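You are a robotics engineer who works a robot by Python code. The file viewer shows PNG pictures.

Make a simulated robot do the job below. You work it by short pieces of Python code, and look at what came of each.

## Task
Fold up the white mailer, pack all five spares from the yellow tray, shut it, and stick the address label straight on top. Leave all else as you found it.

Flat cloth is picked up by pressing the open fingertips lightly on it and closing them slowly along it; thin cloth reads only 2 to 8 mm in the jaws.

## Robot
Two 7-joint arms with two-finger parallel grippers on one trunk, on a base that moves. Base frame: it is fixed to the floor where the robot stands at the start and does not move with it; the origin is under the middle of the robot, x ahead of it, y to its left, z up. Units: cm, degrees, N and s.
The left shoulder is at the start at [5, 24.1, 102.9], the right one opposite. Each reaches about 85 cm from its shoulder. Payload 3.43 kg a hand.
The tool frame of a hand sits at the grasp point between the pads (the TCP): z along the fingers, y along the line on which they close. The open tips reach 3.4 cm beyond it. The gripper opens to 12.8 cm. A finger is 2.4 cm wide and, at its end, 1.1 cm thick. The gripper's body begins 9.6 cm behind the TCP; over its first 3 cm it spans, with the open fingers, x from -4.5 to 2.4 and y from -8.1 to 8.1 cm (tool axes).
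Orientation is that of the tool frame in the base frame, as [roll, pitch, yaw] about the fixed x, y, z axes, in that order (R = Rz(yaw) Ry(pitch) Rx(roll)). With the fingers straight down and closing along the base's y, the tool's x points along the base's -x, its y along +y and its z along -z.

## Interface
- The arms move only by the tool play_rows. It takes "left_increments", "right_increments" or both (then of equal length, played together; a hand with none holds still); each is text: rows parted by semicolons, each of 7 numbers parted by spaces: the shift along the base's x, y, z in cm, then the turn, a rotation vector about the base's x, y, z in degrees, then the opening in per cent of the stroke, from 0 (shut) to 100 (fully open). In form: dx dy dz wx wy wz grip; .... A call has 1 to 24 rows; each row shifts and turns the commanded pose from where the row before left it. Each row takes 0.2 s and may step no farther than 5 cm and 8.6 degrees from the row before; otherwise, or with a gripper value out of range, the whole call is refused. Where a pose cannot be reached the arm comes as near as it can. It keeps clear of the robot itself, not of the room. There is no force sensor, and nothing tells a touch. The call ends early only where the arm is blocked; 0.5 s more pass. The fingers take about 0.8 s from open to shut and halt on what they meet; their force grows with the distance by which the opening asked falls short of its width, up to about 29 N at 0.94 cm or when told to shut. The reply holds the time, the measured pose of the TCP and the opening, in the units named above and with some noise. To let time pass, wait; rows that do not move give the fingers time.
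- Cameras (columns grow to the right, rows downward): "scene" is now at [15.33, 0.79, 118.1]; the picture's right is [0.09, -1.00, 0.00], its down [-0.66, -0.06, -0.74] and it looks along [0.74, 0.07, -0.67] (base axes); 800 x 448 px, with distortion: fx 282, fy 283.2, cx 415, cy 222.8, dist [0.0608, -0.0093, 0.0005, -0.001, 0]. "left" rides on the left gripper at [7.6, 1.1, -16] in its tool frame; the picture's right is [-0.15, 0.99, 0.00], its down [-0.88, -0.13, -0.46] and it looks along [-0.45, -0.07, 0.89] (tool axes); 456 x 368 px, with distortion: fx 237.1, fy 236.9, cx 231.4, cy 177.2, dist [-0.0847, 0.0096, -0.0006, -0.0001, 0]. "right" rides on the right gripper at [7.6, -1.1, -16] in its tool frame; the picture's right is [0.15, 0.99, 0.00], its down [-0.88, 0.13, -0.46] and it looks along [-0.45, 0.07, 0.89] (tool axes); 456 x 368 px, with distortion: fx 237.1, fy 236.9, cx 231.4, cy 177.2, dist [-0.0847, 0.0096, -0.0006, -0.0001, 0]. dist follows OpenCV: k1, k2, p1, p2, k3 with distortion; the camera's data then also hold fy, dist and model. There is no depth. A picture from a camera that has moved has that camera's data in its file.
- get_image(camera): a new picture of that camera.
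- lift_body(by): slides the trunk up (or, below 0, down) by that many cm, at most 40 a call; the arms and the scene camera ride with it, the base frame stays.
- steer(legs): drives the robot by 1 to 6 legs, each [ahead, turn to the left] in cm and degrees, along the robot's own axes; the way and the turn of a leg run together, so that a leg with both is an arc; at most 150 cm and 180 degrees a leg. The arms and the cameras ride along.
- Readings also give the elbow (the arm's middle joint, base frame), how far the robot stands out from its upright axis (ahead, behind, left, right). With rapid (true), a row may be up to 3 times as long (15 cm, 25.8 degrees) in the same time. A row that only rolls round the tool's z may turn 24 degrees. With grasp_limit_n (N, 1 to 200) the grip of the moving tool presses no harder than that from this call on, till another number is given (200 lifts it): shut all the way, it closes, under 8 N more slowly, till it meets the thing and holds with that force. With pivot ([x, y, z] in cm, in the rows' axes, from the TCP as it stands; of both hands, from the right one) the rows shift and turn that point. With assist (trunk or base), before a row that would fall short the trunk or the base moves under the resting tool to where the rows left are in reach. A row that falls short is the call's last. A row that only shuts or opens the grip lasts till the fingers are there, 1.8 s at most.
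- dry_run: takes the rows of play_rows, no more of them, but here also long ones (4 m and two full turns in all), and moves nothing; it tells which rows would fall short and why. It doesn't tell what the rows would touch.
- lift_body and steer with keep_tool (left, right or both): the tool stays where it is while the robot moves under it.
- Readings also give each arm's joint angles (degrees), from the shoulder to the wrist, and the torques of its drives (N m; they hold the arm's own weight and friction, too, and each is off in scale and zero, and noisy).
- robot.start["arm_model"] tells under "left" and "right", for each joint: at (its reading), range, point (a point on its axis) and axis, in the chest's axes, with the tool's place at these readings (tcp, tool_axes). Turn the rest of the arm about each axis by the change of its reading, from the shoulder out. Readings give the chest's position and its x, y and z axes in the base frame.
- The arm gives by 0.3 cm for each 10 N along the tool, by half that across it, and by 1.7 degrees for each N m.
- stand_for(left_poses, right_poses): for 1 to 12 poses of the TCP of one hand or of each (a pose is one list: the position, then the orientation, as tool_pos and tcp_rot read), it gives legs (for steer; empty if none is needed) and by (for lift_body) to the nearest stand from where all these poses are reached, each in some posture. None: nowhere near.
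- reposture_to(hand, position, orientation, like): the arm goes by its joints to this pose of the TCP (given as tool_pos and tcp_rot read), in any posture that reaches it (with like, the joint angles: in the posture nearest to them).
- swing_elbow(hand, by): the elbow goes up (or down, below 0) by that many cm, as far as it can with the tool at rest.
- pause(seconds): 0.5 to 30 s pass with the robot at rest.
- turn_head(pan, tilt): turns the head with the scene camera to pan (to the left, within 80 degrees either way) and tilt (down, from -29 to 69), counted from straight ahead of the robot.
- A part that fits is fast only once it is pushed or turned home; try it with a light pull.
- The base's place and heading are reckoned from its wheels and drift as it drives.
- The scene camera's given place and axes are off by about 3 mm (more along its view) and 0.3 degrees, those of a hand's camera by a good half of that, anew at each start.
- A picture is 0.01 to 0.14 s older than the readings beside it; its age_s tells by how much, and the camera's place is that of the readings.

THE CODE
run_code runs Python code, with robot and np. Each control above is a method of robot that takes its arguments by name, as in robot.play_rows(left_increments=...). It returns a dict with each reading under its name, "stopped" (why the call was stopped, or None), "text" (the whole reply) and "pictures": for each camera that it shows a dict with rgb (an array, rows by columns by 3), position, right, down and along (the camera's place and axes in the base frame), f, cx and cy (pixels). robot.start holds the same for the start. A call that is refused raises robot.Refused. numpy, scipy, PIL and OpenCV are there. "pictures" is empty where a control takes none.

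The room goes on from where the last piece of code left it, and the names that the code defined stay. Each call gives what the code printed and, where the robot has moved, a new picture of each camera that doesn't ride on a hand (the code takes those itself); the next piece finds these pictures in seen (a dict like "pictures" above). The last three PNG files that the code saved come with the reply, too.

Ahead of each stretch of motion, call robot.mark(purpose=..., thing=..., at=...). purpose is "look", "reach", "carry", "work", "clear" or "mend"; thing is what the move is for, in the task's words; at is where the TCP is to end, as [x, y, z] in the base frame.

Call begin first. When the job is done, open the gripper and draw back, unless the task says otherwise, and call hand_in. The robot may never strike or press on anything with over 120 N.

Request:
begin()

```text
The code runs in /workdir/runs/start0.
t: 0.0
left_tool_pos: [27.2, 13.84, 107.35]
left_tcp_rot: [-180.0, -0.1, -180.0]
left_width: 12.83
left_joint angles: [120.2, 35.1, -64.6, 112.5, -46.5, 115.2, -86.4]
left_joint torques: [8.24, -1.33, 4.23, -3.69, -0.15, -0.02, 0.18]
left_elbow: [27.34, 40.63, 116.74]
right_tool_pos: [41.01, -16.03, 102.58]
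right_tcp_rot: [-180.0, -0.1, 179.9]
right_width: 12.79
right_joint angles: [110.5, 34.9, -73.4, 96.3, -68.2, 115.2, -111.1]
right_joint torques: [11.67, -0.65, 5.49, -2.02, 0.02, 0.01, -0.02]
right_elbow: [29.73, -40.59, 112.8]
trunk travel left (down, up): [-20.0, 20.1]
robot x, y, heading: [-0.21, 0.28, -0.1]
stands out: [45.6, 28.0, 47.3, 47.1]
chest position: [-0.12, 0.04, 102.82]
chest axes: [[1.0, 0.0, 0.0], [0.0, 1.0, 0.0], [0.0, 0.0, 1.0]]
head pan, tilt: [5.4, 41.9]
at 0 s; pictures: scene
```

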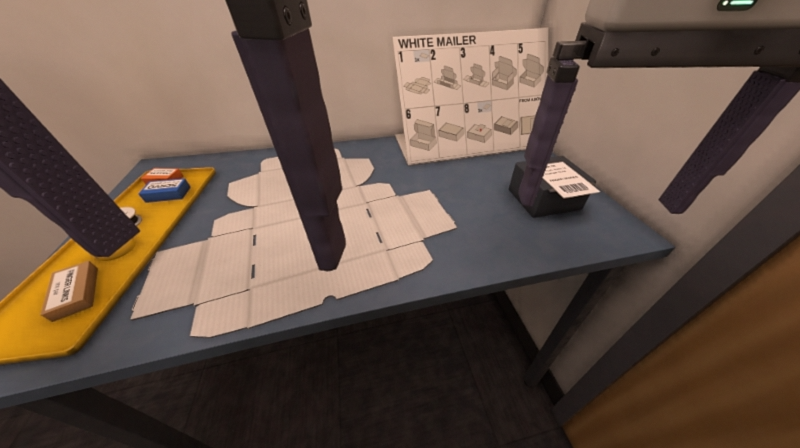

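```python
from PIL import Image
import cv2, json
print(robot.start.keys())
for k,v in robot.start.items():
    if k not in('pictures','text'): print(k,v)
def show(p,name,scale=2,crop=None):
    im=p['rgb'] if isinstance(p,dict) else p
    if crop: im=im[crop[1]:crop[3],crop[0]:crop[2]]
    im=cv2.resize(im,None,fx=scale,fy=scale,interpolation=cv2.INTER_CUBIC)
    Image.fromarray(im).save(name)
r=robot.get_image(camera='left'); L0=r['pictures']['left']
r=robot.get_image(camera='right'); R0=r['pictures']['right']
r=robot.get_image(camera='scene'); S0=r['pictures']['scene']
print({k:v for k,v in S0.items() if k!='rgb'})
print({k:v for k,v in L0.items() if k!='rgb'})
show(L0,'l.png');show(R0,'r.png');show(S0,'s.png',2)
```

```text
dict_keys(['stopped', 'text', 't', 'left_tool_pos', 'left_tcp_rot', 'left_width', 'left_joint angles', 'left_joint torques', 'left_elbow', 'right_tool_pos', 'right_tcp_rot', 'right_width', 'right_joint angles', 'right_joint torques', 'right_elbow', 'trunk travel left (down, up)', 'robot x, y, heading', 'stands out', 'chest position', 'chest axes', 'head pan, tilt', 'pictures', 'arm_model'])
stopped None
t 0.0
left_tool_pos [27.2, 13.84, 107.35]
left_tcp_rot [-180.0, -0.1, -180.0]
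left_width 12.83
left_joint angles [120.2, 35.1, -64.6, 112.5, -46.5, 115.2, -86.4]
left_joint torques [8.24, -1.33, 4.23, -3.69, -0.15, -0.02, 0.18]
left_elbow [27.34, 40.63, 116.74]
right_tool_pos [41.01, -16.03, 102.58]
right_tcp_rot [-180.0, -0.1, 179.9]
right_width 12.79
right_joint angles [110.5, 34.9, -73.4, 96.3, -68.2, 115.2, -111.1]
right_joint torques [11.67, -0.65, 5.49, -2.02, 0.02, 0.01, -0.02]
right_elbow [29.73, -40.59, 112.8]
trunk travel left (down, up) [-20.0, 20.1]
robot x, y, heading [-0.21, 0.28, -0.1]
stands out [45.6, 28.0, 47.3, 47.1]
chest position [-0.12, 0.04, 102.82]
chest axes [[1.0, 0.0, 0.0], [0.0, 1.0, 0.0], [0.0, 0.0, 1.0]]
head pan, tilt [5.4, 41.9]
arm_model {'left': {'at': [120.19, 35.09, -64.56, 112.54, -46.46, 115.16, -86.4], 'range': [[-66.0, 170.0], [-23.0, 147.0], [-147.0, 147.0], [2.0, 144.0], [-164.0, 164.0], [-115.0, 115.0], [-172.0, 172.0]], 'point': [[5.0, 17.67, 0.0], [5.0, 24.11, 0.0], [11.58, 29.46, 3.83], [27.39, 40.46, 14.02], [28.33, 32.29, 19.36], [27.19, 13.87, 28.06], [27.18, 13.86, 22.56]], 'axis': [[0.0, -1.0, 0.0], [-0.5029, 0.0, 0.8643], [-0.7072, -0.5749, -0.4115], [0.6676, -0.3515, -0.6563], [0.0562, 0.9028, -0.4263], [0.998, -0.0625, -0.0008], [0.0009, 0.0012, 1.0]], 'slides': [False, False, False, False, False, False, False], 'tcp': [27.17, 13.84, 4.46], 'tool_axes': [[-1.0, -0.0002, 0.0009], [-0.0002, 1.0, -0.0012], [-0.0009, -0.0012, -1.0]]}, 'right': {'at': [110.5, 34.92, -73.42, 96.3, -68.18, 115.16, -111.11], 'range': [[-66.0, 170.0], [-23.0, 147.0], [-147.0, 147.0], [2.0, 144.0], [-164.0, 164.0], [-115.0, 115.0], [-172.0, 172.0]], 'point': [[5.0, -17.68, 0.0], [5.0, -24.12, 0.0], [12.14, -29.44, 2.67], [29.64, -40.29, 9.82], [34.39, -33.15, 14.57], [41.07, -15.94, 23.25], [41.07, -15.94, 17.75]], 'axis':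 [[0.0, -1.0, 0.0], [0.3502, 0.0, -0.9367], [0.768, -0.5725, 0.2872], [-0.4887, -0.2339, 0.8405], [0.3272, 0.8439, 0.4251], [-0.9325, 0.3612, 0.0005], [-0.0005, 0.0001, -1.0]], 'slides': [False, False, False, False, False, False, False], 'tcp': [41.06, -15.93, -0.35], 'tool_axes': [[-1.0, 0.0011, 0.0005], [0.0011, 1.0, 0.0001], [-0.0005, 0.0001, -1.0]]}}
{'position': array([ 15.33,   0.79, 118.1 ]), 'right': array([ 0.0939, -0.9956,  0.    ]), 'down': array([-0.6649, -0.0627, -0.7443]), 'along': array([ 0.741 ,  0.0699, -0.6679]), 'f': 282.0, 'cx': 415.0, 'cy': 222.8, 'fy': 283.2, 'dist': array([ 0.0608, -0.0093,  0.0005, -0.001 ,  0.    ]), 'model': 'radial', 'age_s': 0.047}
{'position': array([ 19.53,  14.96, 123.28]), 'right': array([ 0.1466,  0.9891, -0.0019]), 'down': array([ 0.8805, -0.1296,  0.4561]), 'along': array([ 0.4509, -0.0686, -0.8899]), 'f': 237.1, 'cx': 231.4, 'cy': 177.2, 'fy': 236.9, 'dist': array([-0.0847,  0.0096, -0.0006, -0.0001,  0.    ]), 'model': 'radial', 'age_s': 0.035}
at 0 s; pictures: l.png, r.png, s.png
```

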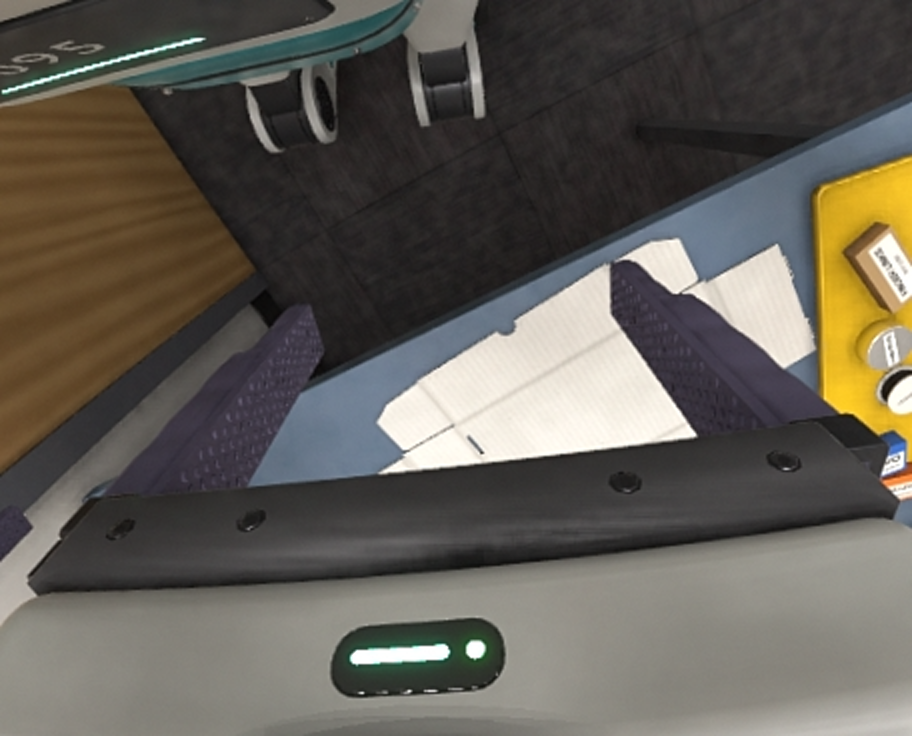

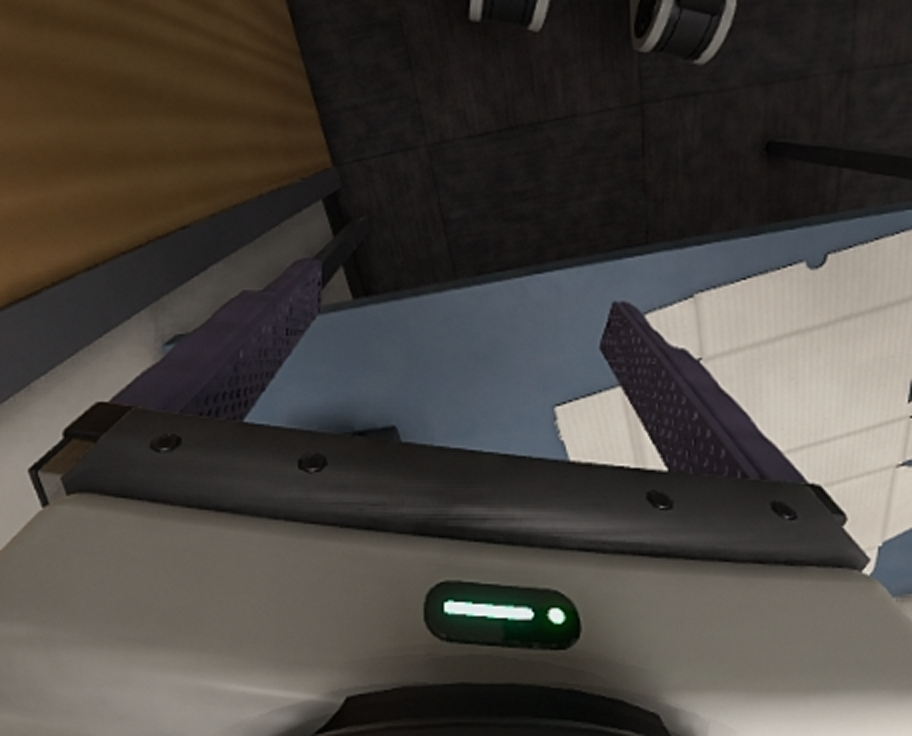

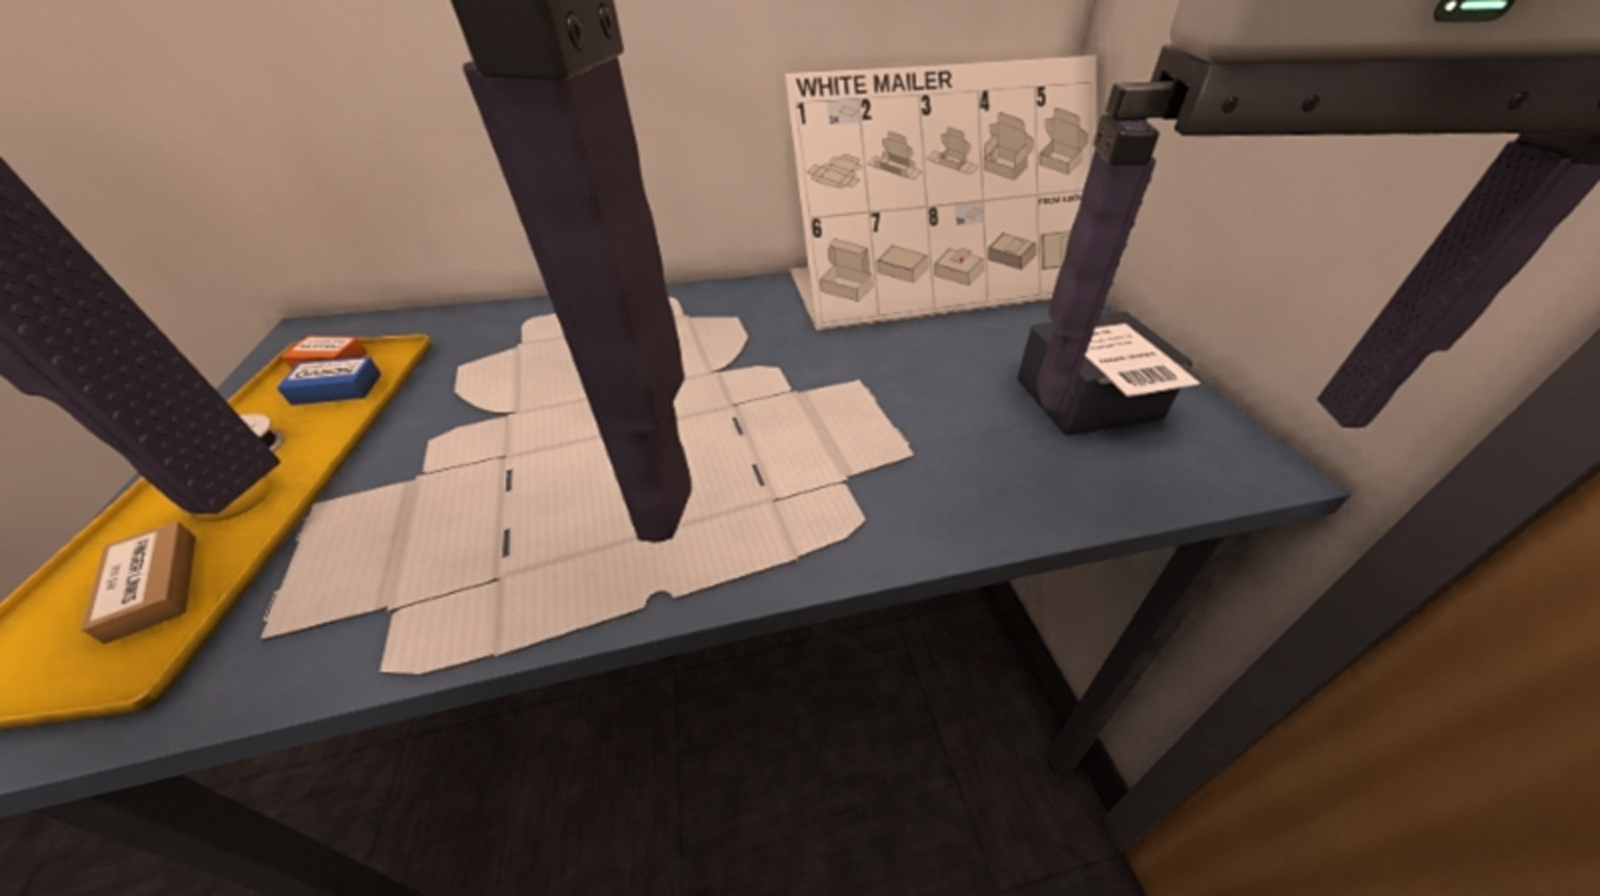

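```python
def avg(cam,n=6):
    ps=[robot.get_image(camera=cam)['pictures'][cam] for _ in range(n)]
    p=dict(ps[-1]); p['rgb']=np.mean([q['rgb'].astype(float) for q in ps],0).round().astype(np.uint8)
    return p
S0=avg('scene',10)
show(S0,'card.png',8,(385,20,565,175))
show(S0,'blank.png',4,(110,130,480,350))
```

```text
at 0 s; pictures: card.png, blank.png
```

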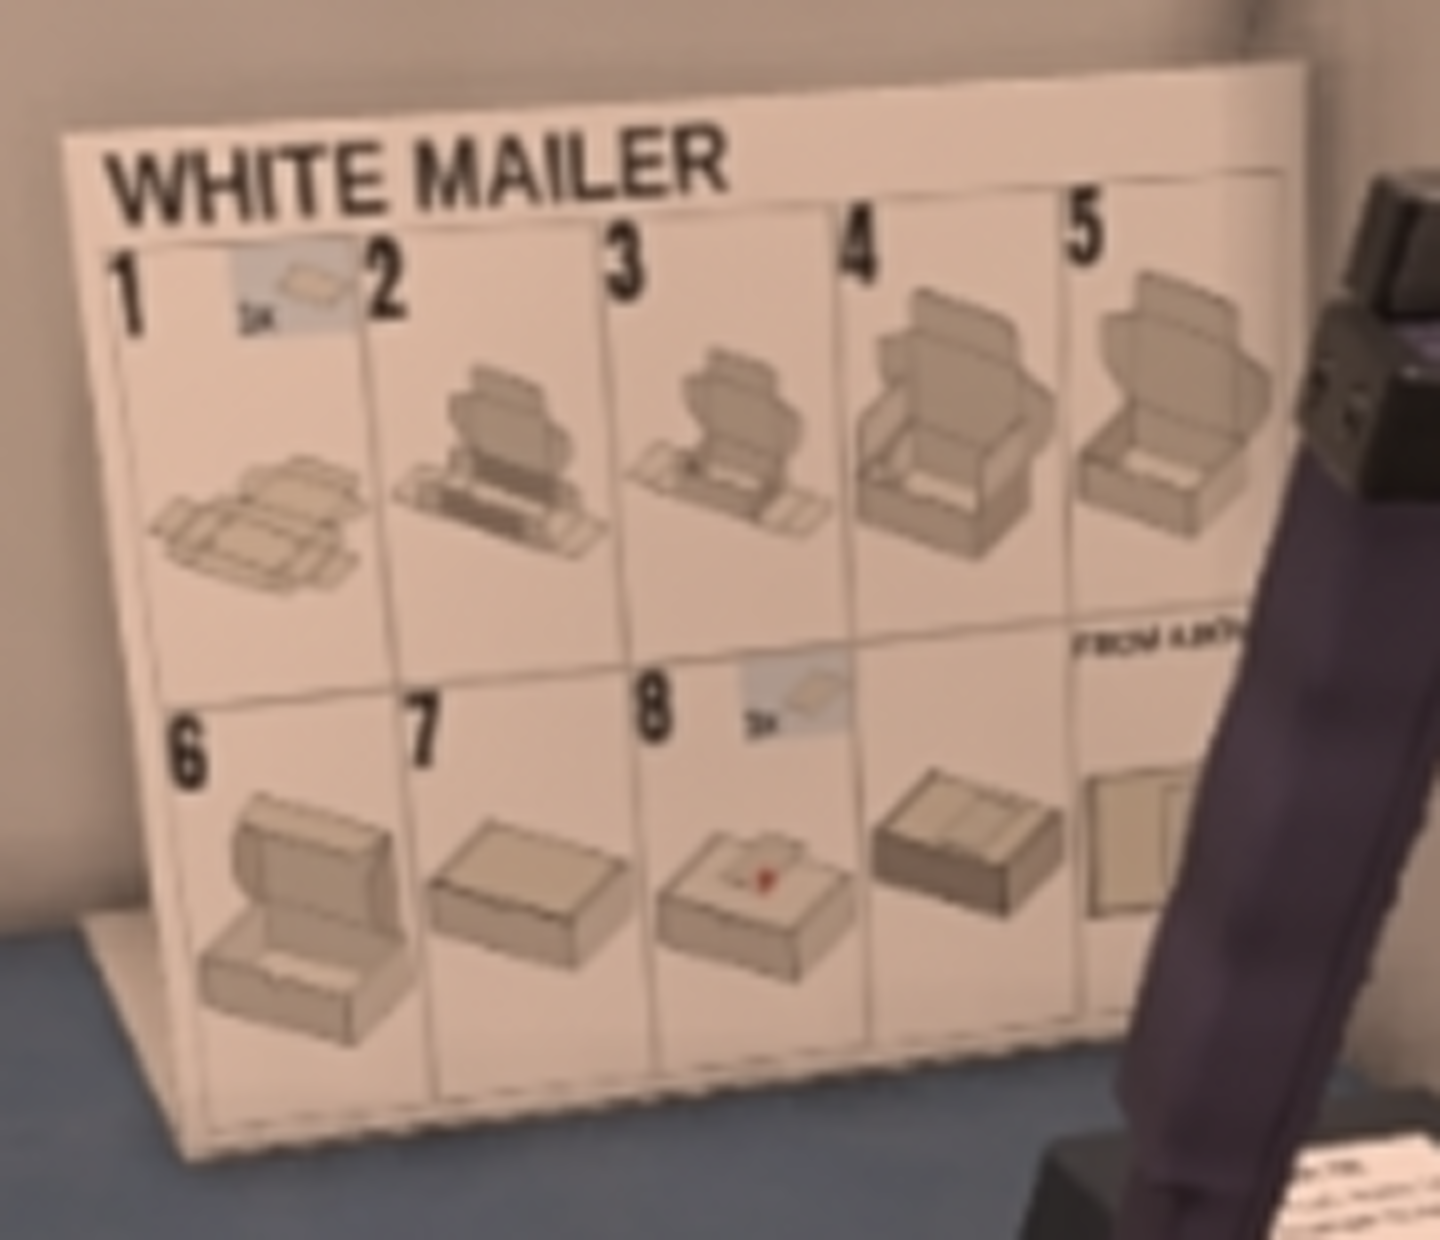

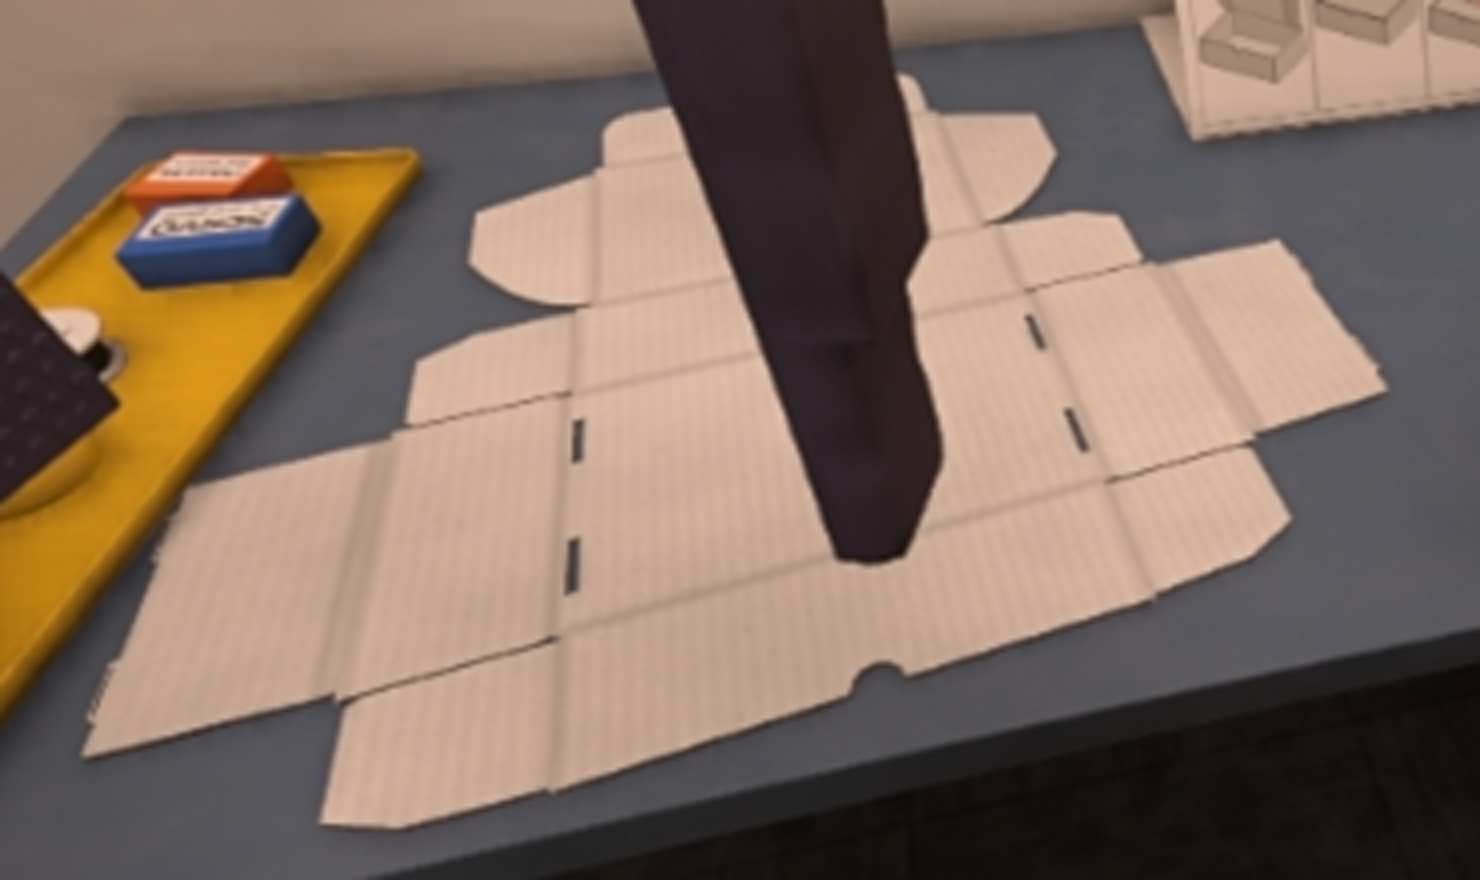

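```python
L0=avg('left',6);R0=avg('right',6)
def KD(p):
    return np.array([[p['f'],0,p['cx']],[0,p.get('fy',p['f']),p['cy']],[0,0,1.]]), np.array(p.get('dist',np.zeros(5)),float)
def Rc(p): 
    M=np.array([p['right'],p['down'],p['along']],float)
    u,s,vt=np.linalg.svd(M); return u@vt
def ray(p,uv):
    K,D=KD(p)
    n=cv2.undistortPointsIter(np.array([[uv]],float),K,D,None,None,(3,50,1e-9))[0,0]
    d=Rc(p).T@np.array([n[0],n[1],1]); return np.array(p['position'],float),d/np.linalg.norm(d)
def onz(p,uv,z):
    o,d=ray(p,uv); return o+d*(z-o[2])/d[2]
def proj(p,X):
    X=np.atleast_2d(np.array(X,float)); K,D=KD(p)
    c=(X-p['position'])@Rc(p).T
    uv,_=cv2.projectPoints(c,np.zeros(3),np.zeros(3),K,D); return uv[:,0]
def tri(*obs):
    A=np.zeros((3,3));b=np.zeros(3);rs=[ray(p,uv) for p,uv in obs]
    for o,d in rs:
        M=np.eye(3)-np.outer(d,d);A+=M;b+=M@o
    X=np.linalg.solve(A,b)
    return X,[round(float(np.linalg.norm(np.cross(X-o,d))),2) for o,d in rs]
np.set_printoptions(precision=2,suppress=True)
show(L0,'l.png',5,(170,100,456,270));show(R0,'r.png',6,(260,95,456,300))
```

```text
at 0 s; pictures: l.png, r.png
```

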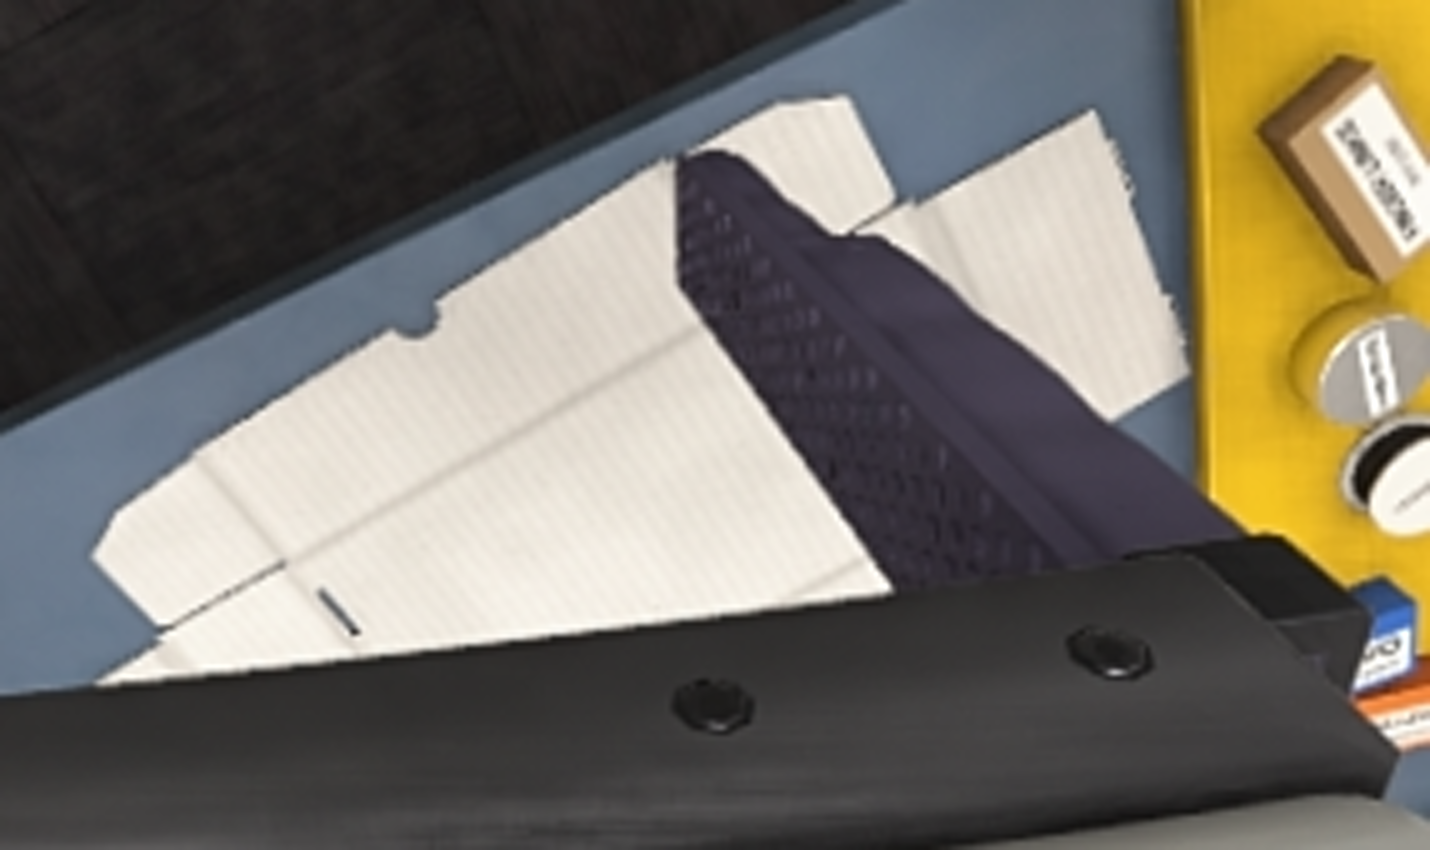

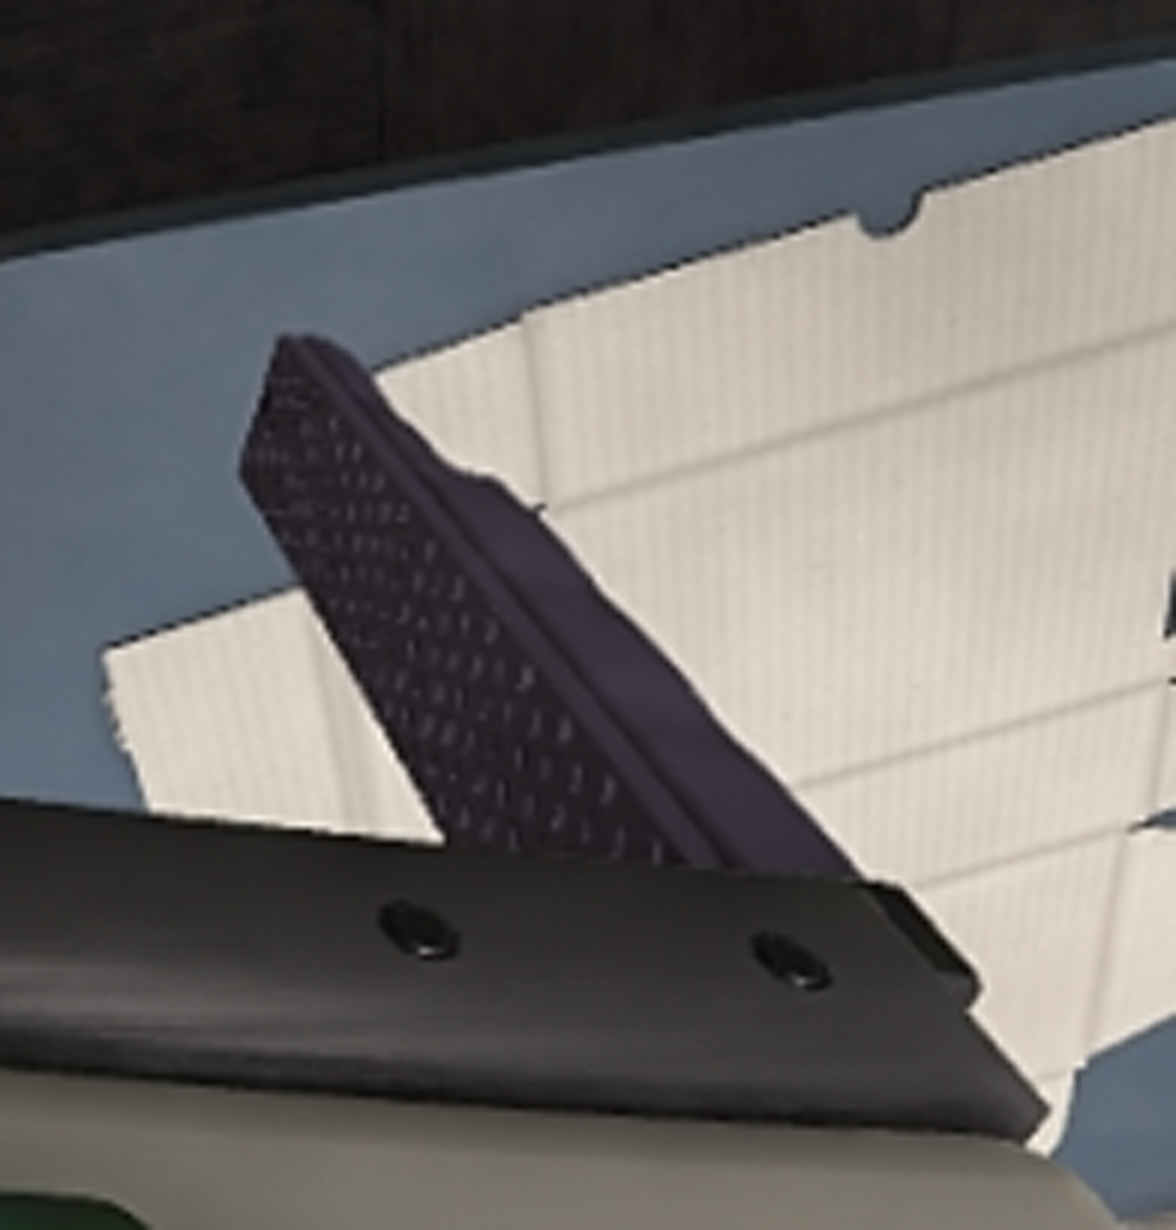

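```python
def px(u,v,sc,x0=0,y0=0): return ((u+.5)/sc-.5+x0,(v+.5)/sc-.5+y0)
s=lambda u,v:(S0,px(u,v,4,110,130)); l=lambda u,v:(L0,px(u,v,5,170,100)); rr=lambda u,v:(R0,px(u,v,6,260,95))
print('notch',tri(s(879,661),l(418,337),rr(885,237)))
print('FR wall top',tri(s(1153,599),l(197,451),rr(524,315)))
print('FR base',tri(s(1106,482),l(286,563),rr(546,509)))
print('FL ear tip',tri(s(320,823),l(849,97)))
print('FR ear tip',tri(s(1292,518),l(91,557)))
print('L inner front',tri(s(83,756),l(1095,110)))
print('L inner back',tri(s(186,488),l(1190,375)))
print('R inner front',tri(s(1387,389),rr(103,650)))
print('FL wall top',tri(s(551,792),l(666,157)))
print('BL base',tri(s(571,393),rr(1168,681)))
print('BL top',tri(s(592,305),rr(1129,828)))
```

```text
notch (array([40.4 , 16.56, 78.6 ]), [0.5, 0.23, 0.32])
FR wall top (array([44.76,  6.26, 78.09]), [0.3, 0.12, 0.22])
FR base (array([50.96,  9.29, 78.46]), [0.37, 0.17, 0.28])
FL ear tip (array([32.29, 33.45, 79.66]), [0.18, 0.18])
FR ear tip (array([48.45,  0.77, 79.92]), [0.02, 0.02])
L inner front (array([33.99, 43.1 , 79.8 ]), [0.15, 0.15])
L inner back (array([46.01, 48.9 , 80.17]), [0.22, 0.22])
R inner front (array([58.41, -3.89, 78.51]), [0.35, 0.35])
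FL wall top (array([33.89, 26.53, 79.41]), [0.06, 0.06])
BL base (array([54.87, 37.67, 77.76]), [0.45, 0.45])
BL top (array([61.5 , 39.94, 78.07]), [0.43, 0.43])
at 0 s; pictures: none, as the robot has not moved
```

```python
def topview(p,z,xr,yr,ppc=10,name=None,origin=(0,0),ang=0,grid=5):
    # image up = +x', left = +y'
    xs=np.arange(xr[1],xr[0],-1/ppc); ys=np.arange(yr[1],yr[0],-1/ppc)
    Y,X=np.meshgrid(ys,xs); a=np.radians(ang)
    P=np.stack([origin[0]+X*np.cos(a)-Y*np.sin(a),origin[1]+X*np.sin(a)+Y*np.cos(a),np.full_like(X,z)],-1).reshape(-1,3)
    c=(P-p['position'])@Rc(p).T
    K,D=KD(p); zc=np.maximum(c[:,2],1e-3); x=c[:,0]/zc;y=c[:,1]/zc;r2=x*x+y*y
    f=1+D[0]*r2+D[1]*r2**2+D[4]*r2**3
    u=K[0,0]*(x*f+2*D[2]*x*y+D[3]*(r2+2*x*x))+K[0,2]; v=K[1,1]*(y*f+D[2]*(r2+2*y*y)+2*D[3]*x*y)+K[1,2]
    bad=(c[:,2]<1)|(r2>4); u[bad]=-10
    im=cv2.remap(p['rgb'],u.reshape(X.shape).astype(np.float32),v.reshape(X.shape).astype(np.float32),cv2.INTER_CUBIC)
    if grid:
        ov=im.copy()
        for gx in np.arange(np.ceil(xr[0]/grid)*grid,xr[1],grid):
            r_=int(round((xr[1]-gx)*ppc)); cv2.line(ov,(0,r_),(im.shape[1],r_),(0,255,255),1); cv2.putText(im,'%g'%gx,(2,r_-2),0,0.45,(0,255,0),1);cv2.putText(ov,'%g'%gx,(2,r_-2),0,0.45,(0,255,0),1)
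        for gy in np.arange(np.ceil(yr[0]/grid)*grid,yr[1],grid):
            c_=int(round((yr[1]-gy)*ppc)); cv2.line(ov,(c_,0),(c_,im.shape[0]),(0,255,255),1); cv2.putText(im,'%g'%gy,(c_+2,12),0,0.45,(0,255,0),1);cv2.putText(ov,'%g'%gy,(c_+2,12),0,0.45,(0,255,0),1)
        im=cv2.addWeighted(im,0.75,ov,0.25,0)
    if name: Image.fromarray(im).save(name)
    return im
topview(S0,79,(10,115),(-55,95),9,'top.png',grid=10);
```

```text
at 0 s; pictures: top.png
```

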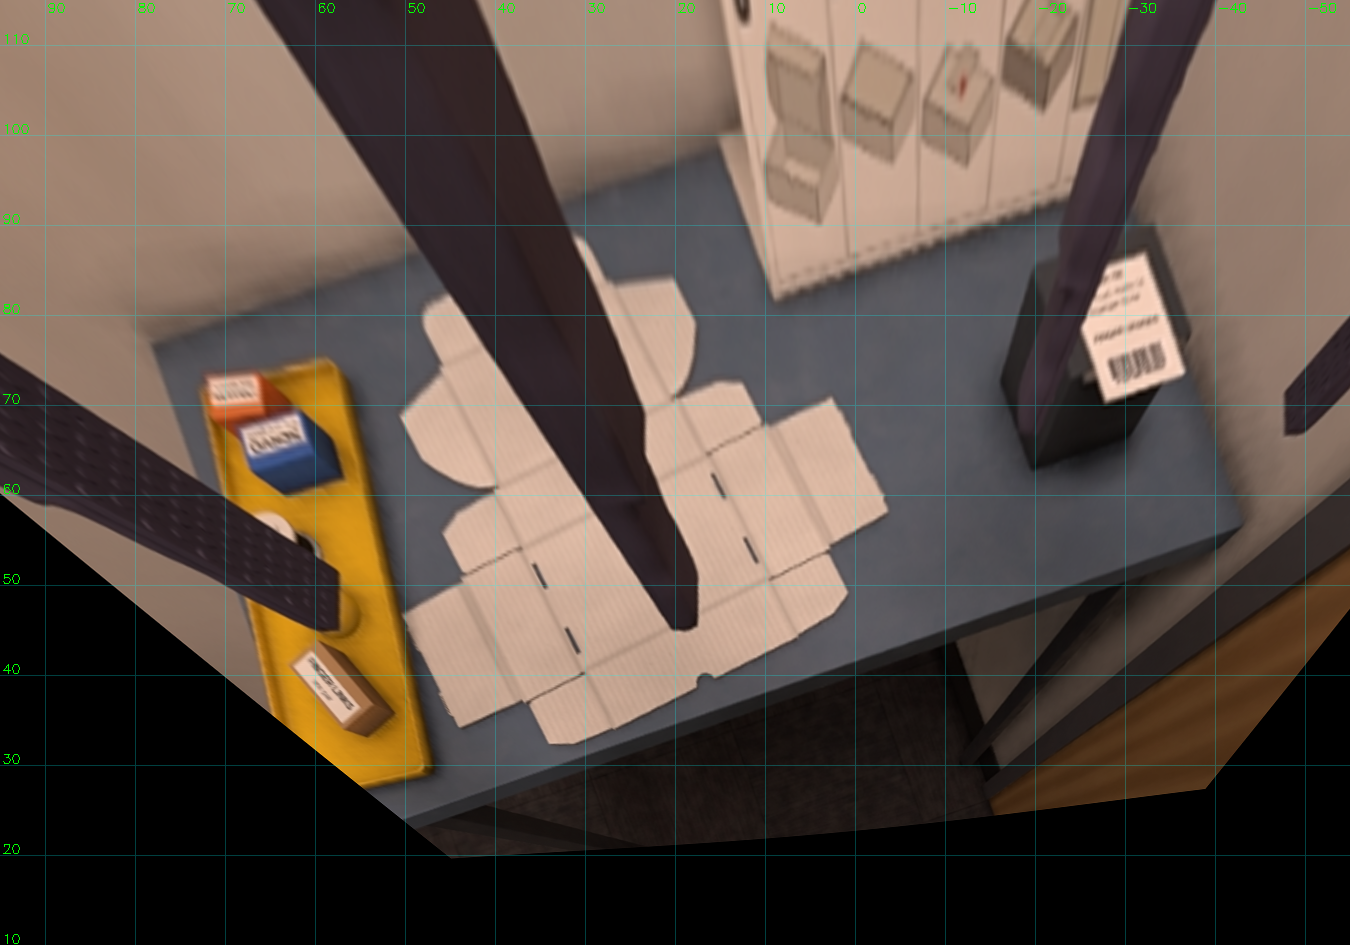

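```python
from scipy.spatial.transform import Rotation as Rot
for uv in [(165,0),(150,12),(100,28),(50,42),(0,52),(207,8),(190,25),(130,38)]:
    print(uv,[onz(L0,uv,z)[:2] for z in (0,20,40,60,78)])
print(tri((L0,(146,74)),(R0,(255,14))),tri((L0,(226,61)),(R0,(340,29))))
# table front edge / blank frame
for nm,o in dict(FLb=s(558,637),FRb=s(1106,482),BLb=s(571,393),BRb=s(1028,289),FLt=s(551,792),FRt=s(1153,599),BLt=s(592,305),BRt=s(990,225),lidL=s(601,168),lidR=s(935,113),Lf=s(83,756),Lb=s(186,488),Rf=s(1387,389),Rb=s(1281,240),e1=s(370,878),e2=s(1478,628)).items():
    print(nm,onz(*o,79)[:2])
import inspect
print([m for m in dir(robot) if not m.startswith('_')])
```

```text
(165, 0) [array([ -8.94, -10.59]), array([-4.32, -6.44]), array([ 0.3, -2.3]), array([4.92, 1.85]), array([9.07, 5.58])]
(150, 12) [array([ -5.55, -18.4 ]), array([ -1.48, -12.99]), array([ 2.59, -7.58]), array([ 6.65, -2.16]), array([10.32,  2.71])]
(100, 28) [array([ -3.73, -43.38]), array([  0.05, -33.91]), array([  3.82, -24.45]), array([  7.59, -14.98]), array([10.99, -6.47])]
(50, 42) [array([ -3.19, -70.33]), array([  0.49, -56.49]), array([  4.18, -42.66]), array([  7.87, -28.82]), array([ 11.18, -16.37])]
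(0, 52) [array([ -4.9 , -99.32]), array([ -0.94, -80.78]), array([  3.02, -62.24]), array([  6.99, -43.7 ]), array([ 10.56, -27.02])]
(207, 8) [array([-2.76,  7.12]), array([0.86, 8.39]), array([4.47, 9.67]), array([ 8.09, 10.94]), array([11.34, 12.08])]
(190, 25) [array([ 2.69, -1.72]), array([5.42, 0.99]), array([8.15, 3.69]), array([10.89,  6.4 ]), array([13.34,  8.83])]
(130, 38) [array([  3.07, -30.55]), array([  5.74, -23.17]), array([  8.41, -15.79]), array([11.08, -8.4 ]), array([13.49, -1.76])]
(array([ 20.43, -12.56,  42.47]), [0.77, 0.77]) (array([20.17, 13.03, 40.3 ]), [0.14, 0.14])
FLb [40.34 30.09]
FRb [50.61  9.55]
BLb [54.17 37.06]
BRb [64.7  16.41]
FLt [34.02 26.81]
FRt [44.21  6.43]
BLt [60.98 39.55]
BRt [70.66 20.06]
lidL [74.31 45.88]
lidR [83.48 27.08]
Lf [34.23 44.01]
Lb [46.7  50.38]
Rf [58.27 -3.64]
Rb [70.79  2.46]
e1 [30.71 31.09]
e2 [44.06 -7.14]
['Refused', 'start']
at 0 s; pictures: none, as the robot has not moved
```

```python
robot.mark(purpose='reach',thing='white mailer',at=[29,26,119])
r=robot.lift_body(by=12); print(r['stopped'])
r=robot.steer(legs=[[12.3,26.5]]); print(r['text'])
```

```text
None
t: 4.1
left_tool_pos: [30.26, 27.47, 119.26]
left_tcp_rot: [-179.9, 0.1, -153.2]
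left_width: 12.83
left_joint angles: [119.9, 35.1, -64.5, 112.8, -46.6, 115.1, -86.3]
left_joint torques: [8.1, -1.15, 4.2, -3.48, -0.14, -0.06, 0.15]
left_elbow: [18.56, 51.5, 128.65]
right_tool_pos: [56.07, 7.08, 114.5]
right_tcp_rot: [179.9, 0.0, -153.3]
right_width: 12.79
right_joint angles: [110.4, 35.0, -73.4, 96.5, -68.3, 115.1, -111.0]
right_joint torques: [11.57, -0.8, 5.51, -2.51, 0.01, 0.01, 0.0]
right_elbow: [56.8, -19.65, 124.89]
trunk travel left (down, up): [-32.1, 8.0]
robot x, y, heading: [12.18, 3.11, 26.8]
stands out: [45.5, 28.0, 47.3, 47.1]
chest position: [12.28, 2.86, 114.92]
chest axes: [[0.8929, 0.4502, 0.0], [-0.4502, 0.8929, 0.0], [0.0, 0.0, 1.0]]
head pan, tilt: [5.4, 41.9]
at 4 s; pictures: scene
```

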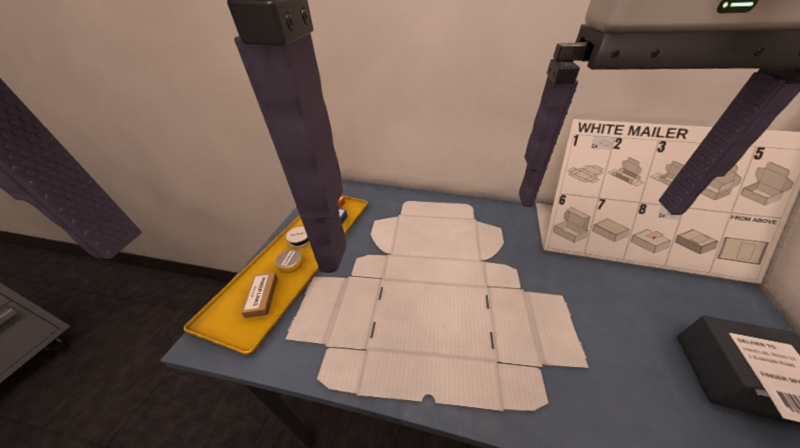

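```python
S1=avg('scene',10);L1=avg('left',6);R1=avg('right',6)
print({k:v for k,v in S1.items() if k!='rgb'})
show(S1,'s.png',5,(275,190,600,420));show(L1,'l.png',3);show(R1,'r.png',3)
```

```text
{'position': array([ 25.52,  10.47, 130.21]), 'right': array([ 0.53, -0.85,  0.  ]), 'down': array([-0.57, -0.36, -0.74]), 'along': array([ 0.63,  0.4 , -0.67]), 'f': 282.0, 'cx': 415.0, 'cy': 222.8, 'fy': 283.2, 'dist': array([ 0.06, -0.01,  0.  , -0.  ,  0.  ]), 'model': 'radial', 'age_s': 0.042}
at 4 s; pictures: s.png, l.png, r.png
```

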